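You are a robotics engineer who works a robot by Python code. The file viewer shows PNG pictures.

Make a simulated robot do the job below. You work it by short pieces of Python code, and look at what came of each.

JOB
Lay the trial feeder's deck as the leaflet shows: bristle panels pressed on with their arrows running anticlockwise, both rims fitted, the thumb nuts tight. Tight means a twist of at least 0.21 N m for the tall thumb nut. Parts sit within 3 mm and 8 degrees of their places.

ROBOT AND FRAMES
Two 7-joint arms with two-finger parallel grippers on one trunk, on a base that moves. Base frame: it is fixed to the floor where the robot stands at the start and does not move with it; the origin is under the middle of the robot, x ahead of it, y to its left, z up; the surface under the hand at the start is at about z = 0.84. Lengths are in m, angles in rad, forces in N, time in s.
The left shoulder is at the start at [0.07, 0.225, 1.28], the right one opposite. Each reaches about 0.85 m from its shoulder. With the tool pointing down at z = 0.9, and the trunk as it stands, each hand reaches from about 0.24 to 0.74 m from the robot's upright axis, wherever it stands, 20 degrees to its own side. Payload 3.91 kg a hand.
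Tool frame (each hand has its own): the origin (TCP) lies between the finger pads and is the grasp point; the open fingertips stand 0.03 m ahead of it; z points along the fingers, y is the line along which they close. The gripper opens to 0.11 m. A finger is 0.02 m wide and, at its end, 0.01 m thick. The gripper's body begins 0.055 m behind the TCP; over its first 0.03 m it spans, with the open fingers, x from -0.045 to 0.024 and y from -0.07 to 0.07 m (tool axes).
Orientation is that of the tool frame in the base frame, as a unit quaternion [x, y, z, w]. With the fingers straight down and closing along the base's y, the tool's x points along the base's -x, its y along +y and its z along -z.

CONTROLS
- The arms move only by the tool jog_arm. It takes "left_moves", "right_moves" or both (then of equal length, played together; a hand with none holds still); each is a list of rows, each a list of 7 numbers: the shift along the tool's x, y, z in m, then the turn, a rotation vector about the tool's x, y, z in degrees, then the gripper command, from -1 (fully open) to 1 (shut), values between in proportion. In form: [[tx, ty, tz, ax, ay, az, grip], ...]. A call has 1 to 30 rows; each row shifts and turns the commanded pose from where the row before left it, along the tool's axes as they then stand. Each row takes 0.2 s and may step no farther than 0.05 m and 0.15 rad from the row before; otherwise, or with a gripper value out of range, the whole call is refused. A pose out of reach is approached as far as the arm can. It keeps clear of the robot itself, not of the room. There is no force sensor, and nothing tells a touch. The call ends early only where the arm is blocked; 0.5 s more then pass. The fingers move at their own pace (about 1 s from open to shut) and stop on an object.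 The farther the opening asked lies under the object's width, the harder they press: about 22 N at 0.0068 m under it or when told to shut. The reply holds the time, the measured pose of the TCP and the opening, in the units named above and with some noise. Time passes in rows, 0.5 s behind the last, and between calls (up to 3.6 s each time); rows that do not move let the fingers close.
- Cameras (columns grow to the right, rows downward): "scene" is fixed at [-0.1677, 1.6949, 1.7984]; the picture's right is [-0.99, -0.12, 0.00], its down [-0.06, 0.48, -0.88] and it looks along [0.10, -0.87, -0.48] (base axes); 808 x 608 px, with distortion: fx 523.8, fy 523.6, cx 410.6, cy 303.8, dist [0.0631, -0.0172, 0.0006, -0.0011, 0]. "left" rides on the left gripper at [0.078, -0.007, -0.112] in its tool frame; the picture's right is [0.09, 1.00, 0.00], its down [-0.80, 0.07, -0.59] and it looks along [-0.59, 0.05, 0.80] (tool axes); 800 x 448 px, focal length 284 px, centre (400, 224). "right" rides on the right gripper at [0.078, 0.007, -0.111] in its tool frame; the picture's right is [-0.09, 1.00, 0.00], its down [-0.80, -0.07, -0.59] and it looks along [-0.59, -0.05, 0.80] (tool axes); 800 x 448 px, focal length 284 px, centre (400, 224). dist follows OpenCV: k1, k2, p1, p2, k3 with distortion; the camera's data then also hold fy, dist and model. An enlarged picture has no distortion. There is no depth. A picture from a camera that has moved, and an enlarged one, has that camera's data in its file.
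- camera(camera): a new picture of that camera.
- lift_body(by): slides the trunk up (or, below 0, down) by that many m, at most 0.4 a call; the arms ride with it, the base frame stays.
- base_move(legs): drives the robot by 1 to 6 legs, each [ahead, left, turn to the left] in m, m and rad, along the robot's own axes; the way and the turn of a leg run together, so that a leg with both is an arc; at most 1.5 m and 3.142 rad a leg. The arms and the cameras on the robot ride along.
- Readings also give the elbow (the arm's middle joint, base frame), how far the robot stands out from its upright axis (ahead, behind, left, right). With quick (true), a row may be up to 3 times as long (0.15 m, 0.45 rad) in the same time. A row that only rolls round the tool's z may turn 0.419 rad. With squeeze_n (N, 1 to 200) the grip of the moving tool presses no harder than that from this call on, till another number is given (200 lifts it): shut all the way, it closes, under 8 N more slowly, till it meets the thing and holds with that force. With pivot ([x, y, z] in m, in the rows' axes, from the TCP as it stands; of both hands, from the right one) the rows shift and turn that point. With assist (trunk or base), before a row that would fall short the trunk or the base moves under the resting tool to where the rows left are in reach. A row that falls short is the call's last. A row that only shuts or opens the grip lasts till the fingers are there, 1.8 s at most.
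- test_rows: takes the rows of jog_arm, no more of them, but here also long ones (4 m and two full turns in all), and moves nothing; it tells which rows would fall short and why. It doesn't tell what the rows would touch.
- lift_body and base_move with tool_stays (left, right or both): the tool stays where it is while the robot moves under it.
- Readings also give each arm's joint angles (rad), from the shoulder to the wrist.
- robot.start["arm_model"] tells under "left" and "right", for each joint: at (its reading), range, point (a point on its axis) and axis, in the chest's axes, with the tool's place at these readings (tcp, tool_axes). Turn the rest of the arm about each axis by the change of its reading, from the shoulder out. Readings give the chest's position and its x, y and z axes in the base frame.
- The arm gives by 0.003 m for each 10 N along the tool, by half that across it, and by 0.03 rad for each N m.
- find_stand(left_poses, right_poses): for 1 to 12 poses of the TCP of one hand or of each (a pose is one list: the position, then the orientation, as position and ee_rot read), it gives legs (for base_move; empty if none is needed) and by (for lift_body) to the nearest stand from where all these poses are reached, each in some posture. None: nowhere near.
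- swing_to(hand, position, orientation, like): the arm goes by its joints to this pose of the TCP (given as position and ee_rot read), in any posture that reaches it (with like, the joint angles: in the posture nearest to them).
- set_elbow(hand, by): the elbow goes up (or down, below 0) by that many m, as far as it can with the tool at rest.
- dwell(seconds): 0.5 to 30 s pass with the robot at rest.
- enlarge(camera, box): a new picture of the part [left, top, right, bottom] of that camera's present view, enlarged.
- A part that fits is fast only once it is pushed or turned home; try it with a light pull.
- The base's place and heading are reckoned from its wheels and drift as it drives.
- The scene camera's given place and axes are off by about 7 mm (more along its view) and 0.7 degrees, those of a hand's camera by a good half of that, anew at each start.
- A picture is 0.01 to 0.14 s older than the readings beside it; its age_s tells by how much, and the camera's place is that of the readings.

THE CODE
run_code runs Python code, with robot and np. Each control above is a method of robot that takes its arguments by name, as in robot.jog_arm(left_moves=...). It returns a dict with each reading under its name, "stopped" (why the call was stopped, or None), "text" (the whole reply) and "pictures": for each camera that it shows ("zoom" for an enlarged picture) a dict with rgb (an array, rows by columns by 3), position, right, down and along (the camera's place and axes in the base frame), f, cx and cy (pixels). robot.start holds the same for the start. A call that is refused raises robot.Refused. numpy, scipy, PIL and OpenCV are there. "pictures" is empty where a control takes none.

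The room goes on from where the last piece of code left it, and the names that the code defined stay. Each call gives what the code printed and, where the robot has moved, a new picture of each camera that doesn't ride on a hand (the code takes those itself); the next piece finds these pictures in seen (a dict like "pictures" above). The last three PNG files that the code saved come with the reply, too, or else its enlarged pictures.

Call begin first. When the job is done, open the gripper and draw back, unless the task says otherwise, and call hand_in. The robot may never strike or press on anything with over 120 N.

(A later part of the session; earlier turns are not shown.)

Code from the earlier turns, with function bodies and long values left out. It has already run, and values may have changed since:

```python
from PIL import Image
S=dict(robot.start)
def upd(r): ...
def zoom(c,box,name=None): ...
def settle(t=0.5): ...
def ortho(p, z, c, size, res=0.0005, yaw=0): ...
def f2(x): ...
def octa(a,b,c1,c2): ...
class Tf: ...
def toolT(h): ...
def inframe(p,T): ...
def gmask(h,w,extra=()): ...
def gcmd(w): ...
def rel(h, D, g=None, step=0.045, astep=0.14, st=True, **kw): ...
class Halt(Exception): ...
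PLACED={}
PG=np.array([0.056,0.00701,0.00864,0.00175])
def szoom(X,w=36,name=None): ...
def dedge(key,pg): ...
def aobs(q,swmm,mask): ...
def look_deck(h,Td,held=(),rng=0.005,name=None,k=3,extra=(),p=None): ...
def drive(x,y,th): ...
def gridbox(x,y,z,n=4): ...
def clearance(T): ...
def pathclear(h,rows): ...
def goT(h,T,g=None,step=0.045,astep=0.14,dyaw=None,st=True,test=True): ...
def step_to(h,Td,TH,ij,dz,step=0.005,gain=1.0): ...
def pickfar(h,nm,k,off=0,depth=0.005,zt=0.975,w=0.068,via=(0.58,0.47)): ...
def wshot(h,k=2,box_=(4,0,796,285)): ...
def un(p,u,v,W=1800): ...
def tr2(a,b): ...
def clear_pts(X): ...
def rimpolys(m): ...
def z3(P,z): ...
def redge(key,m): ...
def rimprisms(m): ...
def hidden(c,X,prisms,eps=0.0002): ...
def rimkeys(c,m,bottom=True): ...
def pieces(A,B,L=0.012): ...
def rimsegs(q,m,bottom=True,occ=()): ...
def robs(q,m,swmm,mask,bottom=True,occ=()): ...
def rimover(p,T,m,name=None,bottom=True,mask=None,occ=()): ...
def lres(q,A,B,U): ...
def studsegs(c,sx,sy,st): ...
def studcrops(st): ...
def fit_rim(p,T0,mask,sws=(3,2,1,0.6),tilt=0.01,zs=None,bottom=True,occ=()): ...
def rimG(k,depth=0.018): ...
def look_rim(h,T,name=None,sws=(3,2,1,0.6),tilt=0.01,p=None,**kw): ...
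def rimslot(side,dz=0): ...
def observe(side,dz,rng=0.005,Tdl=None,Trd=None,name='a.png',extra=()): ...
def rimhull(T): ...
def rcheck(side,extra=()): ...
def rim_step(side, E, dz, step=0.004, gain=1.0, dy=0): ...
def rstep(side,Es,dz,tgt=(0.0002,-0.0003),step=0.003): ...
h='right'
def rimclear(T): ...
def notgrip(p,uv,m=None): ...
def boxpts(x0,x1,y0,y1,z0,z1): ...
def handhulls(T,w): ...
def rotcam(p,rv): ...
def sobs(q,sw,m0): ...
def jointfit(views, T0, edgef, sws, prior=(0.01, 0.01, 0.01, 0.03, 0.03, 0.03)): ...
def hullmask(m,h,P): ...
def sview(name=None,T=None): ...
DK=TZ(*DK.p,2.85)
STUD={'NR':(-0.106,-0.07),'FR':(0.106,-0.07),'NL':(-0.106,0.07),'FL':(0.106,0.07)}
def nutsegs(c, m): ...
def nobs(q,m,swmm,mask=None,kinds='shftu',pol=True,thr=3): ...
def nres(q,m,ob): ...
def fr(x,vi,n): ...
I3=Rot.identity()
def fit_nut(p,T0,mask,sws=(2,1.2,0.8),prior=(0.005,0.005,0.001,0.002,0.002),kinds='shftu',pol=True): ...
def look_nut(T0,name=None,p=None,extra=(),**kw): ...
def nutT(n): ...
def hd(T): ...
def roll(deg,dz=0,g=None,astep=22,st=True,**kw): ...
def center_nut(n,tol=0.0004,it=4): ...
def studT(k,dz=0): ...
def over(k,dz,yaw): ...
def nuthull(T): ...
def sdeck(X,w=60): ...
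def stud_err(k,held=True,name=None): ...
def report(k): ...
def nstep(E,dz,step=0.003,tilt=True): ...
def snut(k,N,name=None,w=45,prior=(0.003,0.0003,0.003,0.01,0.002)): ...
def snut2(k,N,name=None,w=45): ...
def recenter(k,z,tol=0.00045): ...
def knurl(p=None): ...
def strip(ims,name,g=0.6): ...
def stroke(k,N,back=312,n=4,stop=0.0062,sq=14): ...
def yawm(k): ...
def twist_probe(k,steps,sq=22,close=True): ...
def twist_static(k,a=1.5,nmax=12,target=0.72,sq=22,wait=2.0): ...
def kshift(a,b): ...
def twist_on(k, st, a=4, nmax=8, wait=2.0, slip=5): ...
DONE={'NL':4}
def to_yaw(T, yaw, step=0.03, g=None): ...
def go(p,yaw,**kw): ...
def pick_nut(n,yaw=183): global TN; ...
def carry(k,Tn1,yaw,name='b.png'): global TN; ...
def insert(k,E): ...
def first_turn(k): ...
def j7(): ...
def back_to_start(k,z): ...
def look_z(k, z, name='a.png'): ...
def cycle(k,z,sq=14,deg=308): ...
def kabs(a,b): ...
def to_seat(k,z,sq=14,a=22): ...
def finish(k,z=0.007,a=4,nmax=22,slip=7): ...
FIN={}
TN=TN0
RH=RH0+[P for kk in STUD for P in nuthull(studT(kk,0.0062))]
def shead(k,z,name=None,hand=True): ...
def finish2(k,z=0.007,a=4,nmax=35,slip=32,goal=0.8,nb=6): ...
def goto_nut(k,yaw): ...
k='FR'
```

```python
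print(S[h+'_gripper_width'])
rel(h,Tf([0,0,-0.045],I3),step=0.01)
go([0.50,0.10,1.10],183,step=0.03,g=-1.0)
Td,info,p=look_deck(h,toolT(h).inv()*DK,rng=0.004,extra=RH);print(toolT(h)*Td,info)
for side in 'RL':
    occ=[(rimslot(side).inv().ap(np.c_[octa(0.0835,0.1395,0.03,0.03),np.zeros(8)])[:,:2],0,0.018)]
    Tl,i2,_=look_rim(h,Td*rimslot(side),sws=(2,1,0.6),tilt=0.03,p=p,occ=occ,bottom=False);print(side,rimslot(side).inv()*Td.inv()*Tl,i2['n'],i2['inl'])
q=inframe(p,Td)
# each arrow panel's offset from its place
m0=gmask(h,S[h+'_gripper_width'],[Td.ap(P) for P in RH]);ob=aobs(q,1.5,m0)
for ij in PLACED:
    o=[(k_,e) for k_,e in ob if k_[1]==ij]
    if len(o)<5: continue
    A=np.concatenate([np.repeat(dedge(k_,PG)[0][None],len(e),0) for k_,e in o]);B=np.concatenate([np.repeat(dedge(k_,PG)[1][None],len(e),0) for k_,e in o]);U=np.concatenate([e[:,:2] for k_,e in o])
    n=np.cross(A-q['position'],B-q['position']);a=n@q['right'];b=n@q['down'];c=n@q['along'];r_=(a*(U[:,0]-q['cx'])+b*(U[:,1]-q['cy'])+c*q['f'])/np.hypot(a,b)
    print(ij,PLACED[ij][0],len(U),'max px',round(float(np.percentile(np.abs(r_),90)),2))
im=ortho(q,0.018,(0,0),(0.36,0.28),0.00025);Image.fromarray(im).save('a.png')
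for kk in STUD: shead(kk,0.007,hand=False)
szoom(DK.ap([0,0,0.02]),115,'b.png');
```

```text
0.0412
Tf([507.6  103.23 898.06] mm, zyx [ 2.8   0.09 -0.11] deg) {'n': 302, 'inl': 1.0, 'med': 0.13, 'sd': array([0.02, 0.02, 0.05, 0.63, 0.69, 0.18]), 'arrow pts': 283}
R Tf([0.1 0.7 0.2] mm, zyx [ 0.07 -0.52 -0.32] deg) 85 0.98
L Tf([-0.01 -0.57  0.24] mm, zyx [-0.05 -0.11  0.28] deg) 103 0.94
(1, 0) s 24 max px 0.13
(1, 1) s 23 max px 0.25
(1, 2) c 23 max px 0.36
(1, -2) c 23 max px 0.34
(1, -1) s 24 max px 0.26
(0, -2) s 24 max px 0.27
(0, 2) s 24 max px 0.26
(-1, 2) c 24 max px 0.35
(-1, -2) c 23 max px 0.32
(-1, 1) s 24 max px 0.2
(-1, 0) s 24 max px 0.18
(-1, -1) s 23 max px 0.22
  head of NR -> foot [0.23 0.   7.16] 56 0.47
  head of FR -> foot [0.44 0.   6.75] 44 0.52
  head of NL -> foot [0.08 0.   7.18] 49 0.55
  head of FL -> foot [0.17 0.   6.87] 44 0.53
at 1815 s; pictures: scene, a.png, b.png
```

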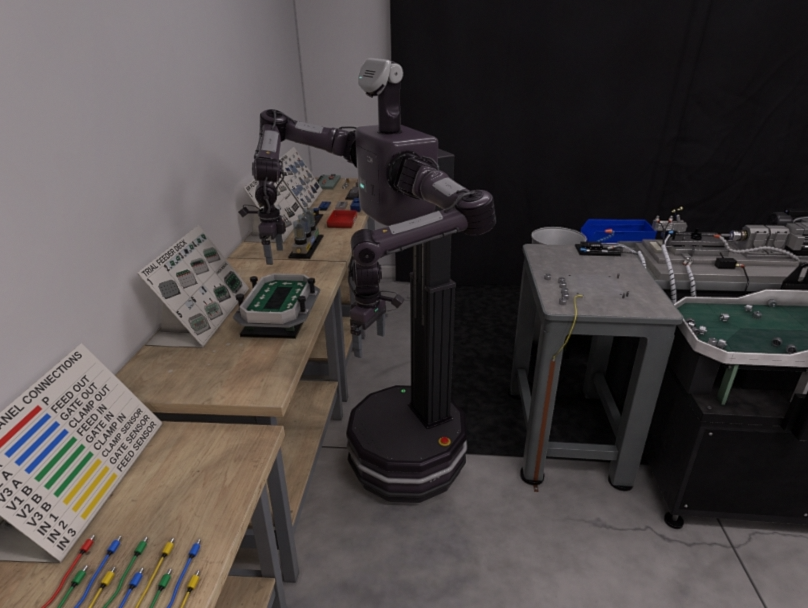

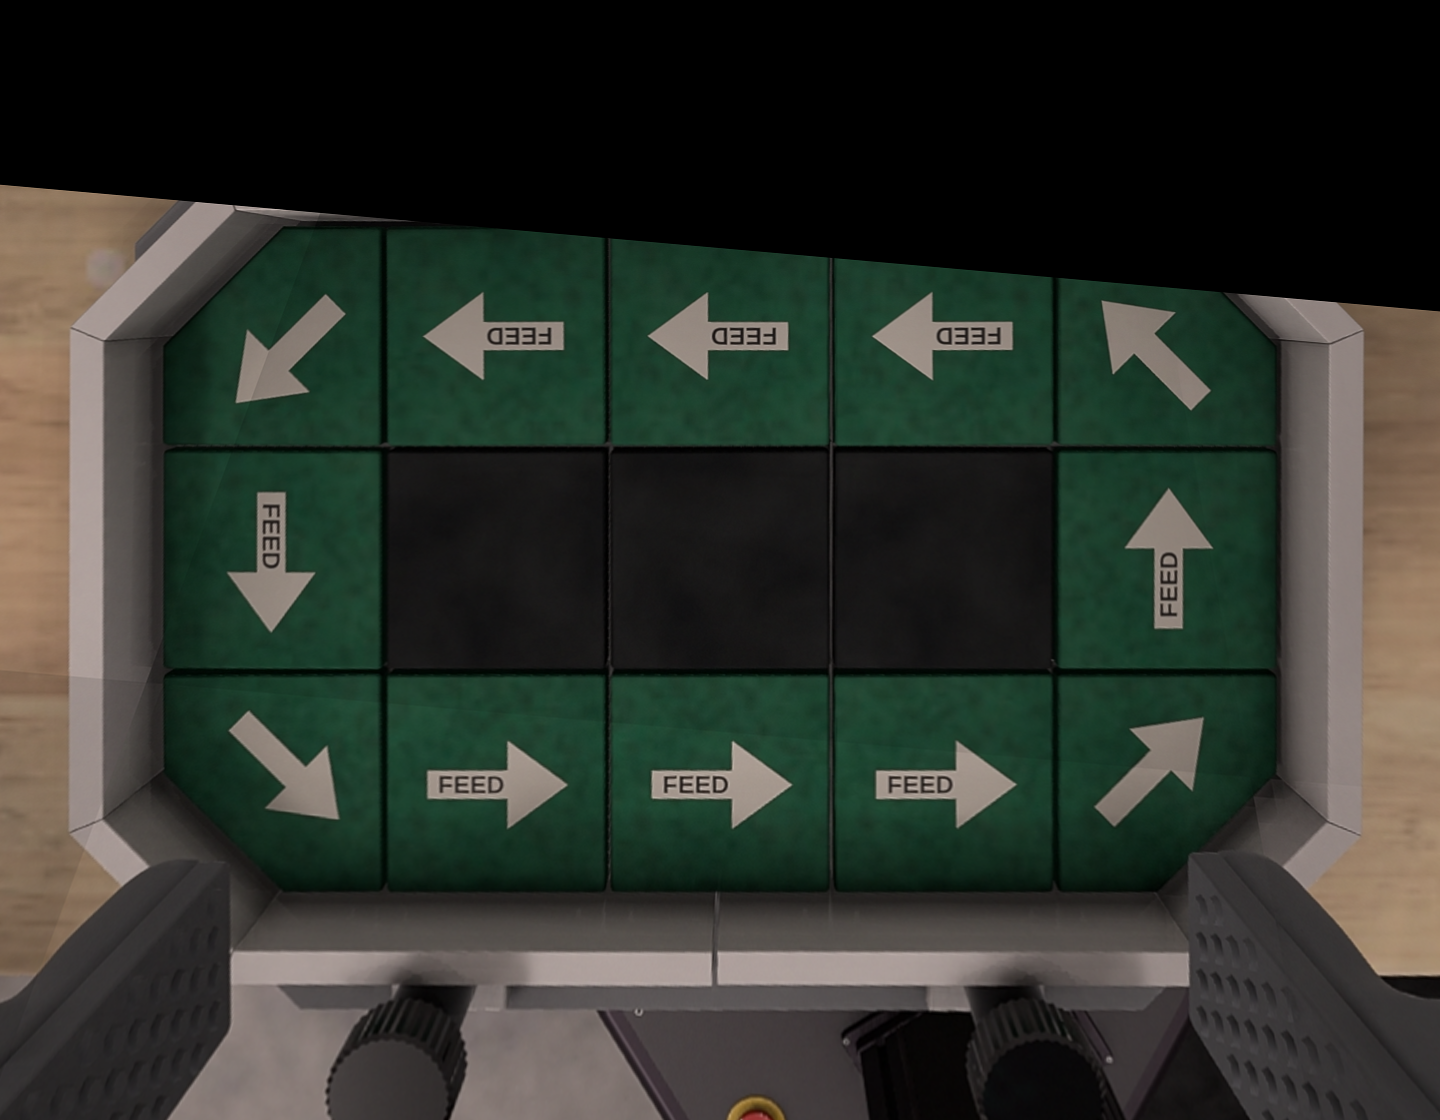

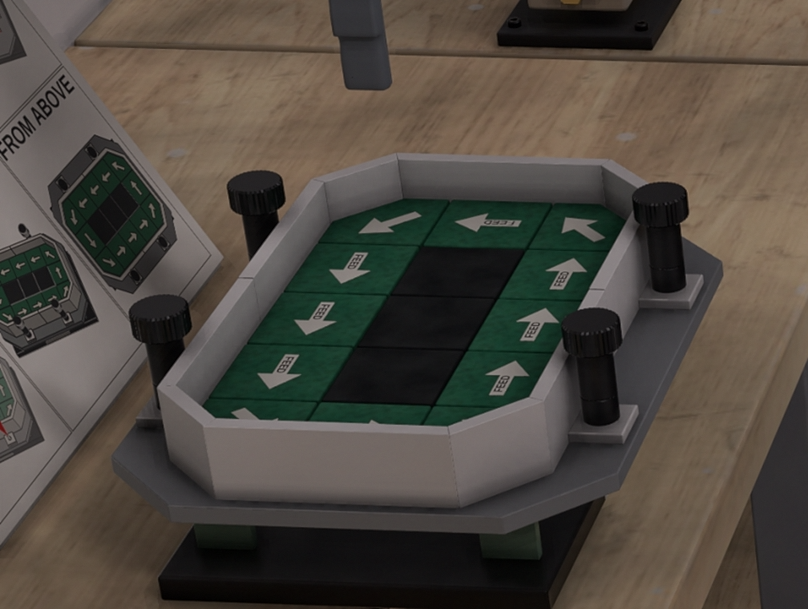

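```python
go([0.52,-0.08,1.07],183,step=0.03)
go([0.50,-0.24,1.04],200,step=0.03)
r=upd(robot.lift_body(by=0.05));settle(2)
print(toolT('right'),toolT('left'),S['right_gripper_width'],S['left_gripper_width'])
szoom(DK.ap([0,-0.03,0.02]),150,'b.png')
zoom('scene',[120,130,400,340],'c.png');
for kk in STUD: shead(kk,0.007,hand=False)
```

```text
Tf([ 500.1 -239.4 1089.6] mm, zyx [  20.15    0.3  -179.71] deg) Tf([  98.   498.1 1079.3] mm, zyx [160.19  -0.27 179.81] deg) 0.1103 0.1099
  head of NR -> foot [0.24 0.   7.14] 56 0.5
  head of FR -> foot [0.39 0.   6.76] 43 0.47
  head of NL -> foot [0.13 0.   7.2 ] 50 0.65
  head of FL -> foot [0.2  0.   6.87] 43 0.6
at 1823 s; pictures: scene, b.png, c.png
```

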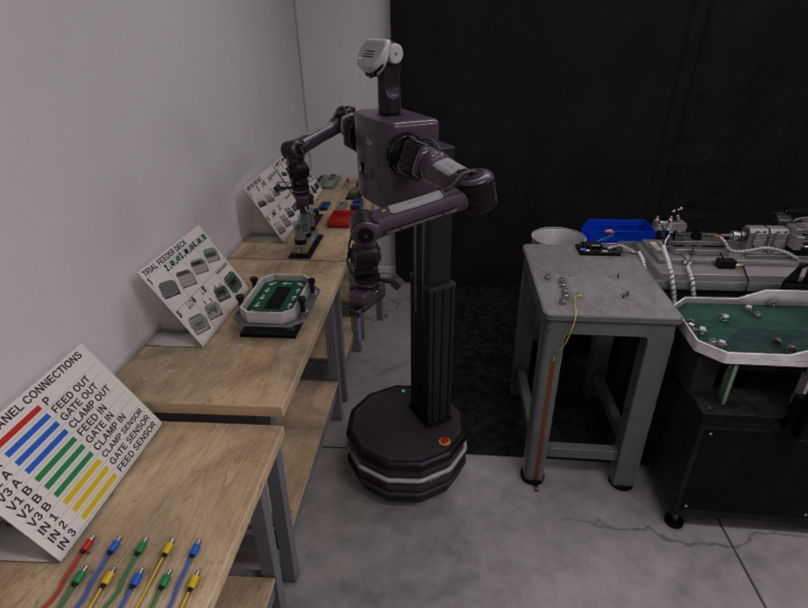

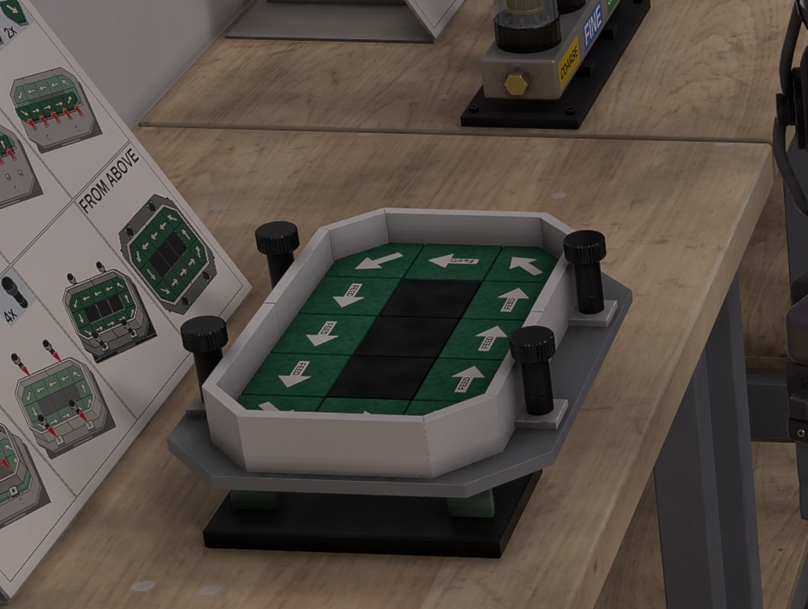

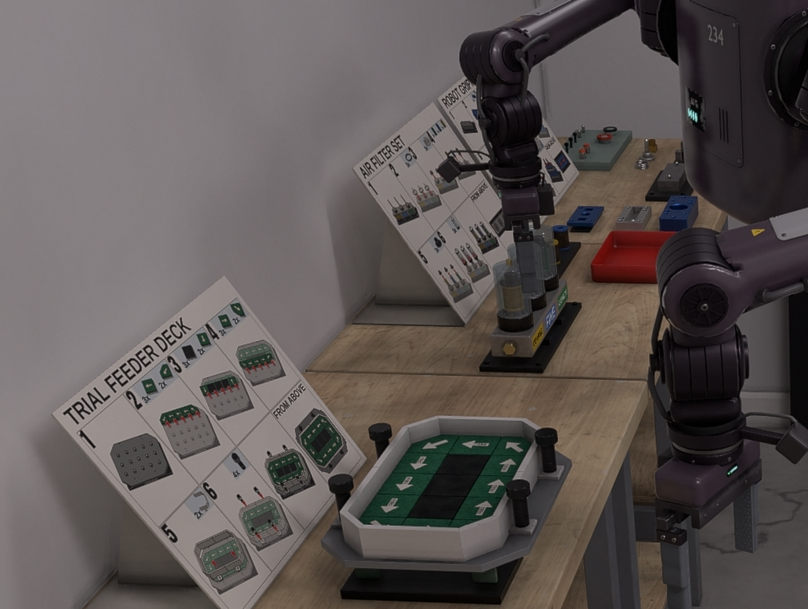

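Request:
hand_in()

```text
Handed in.
```

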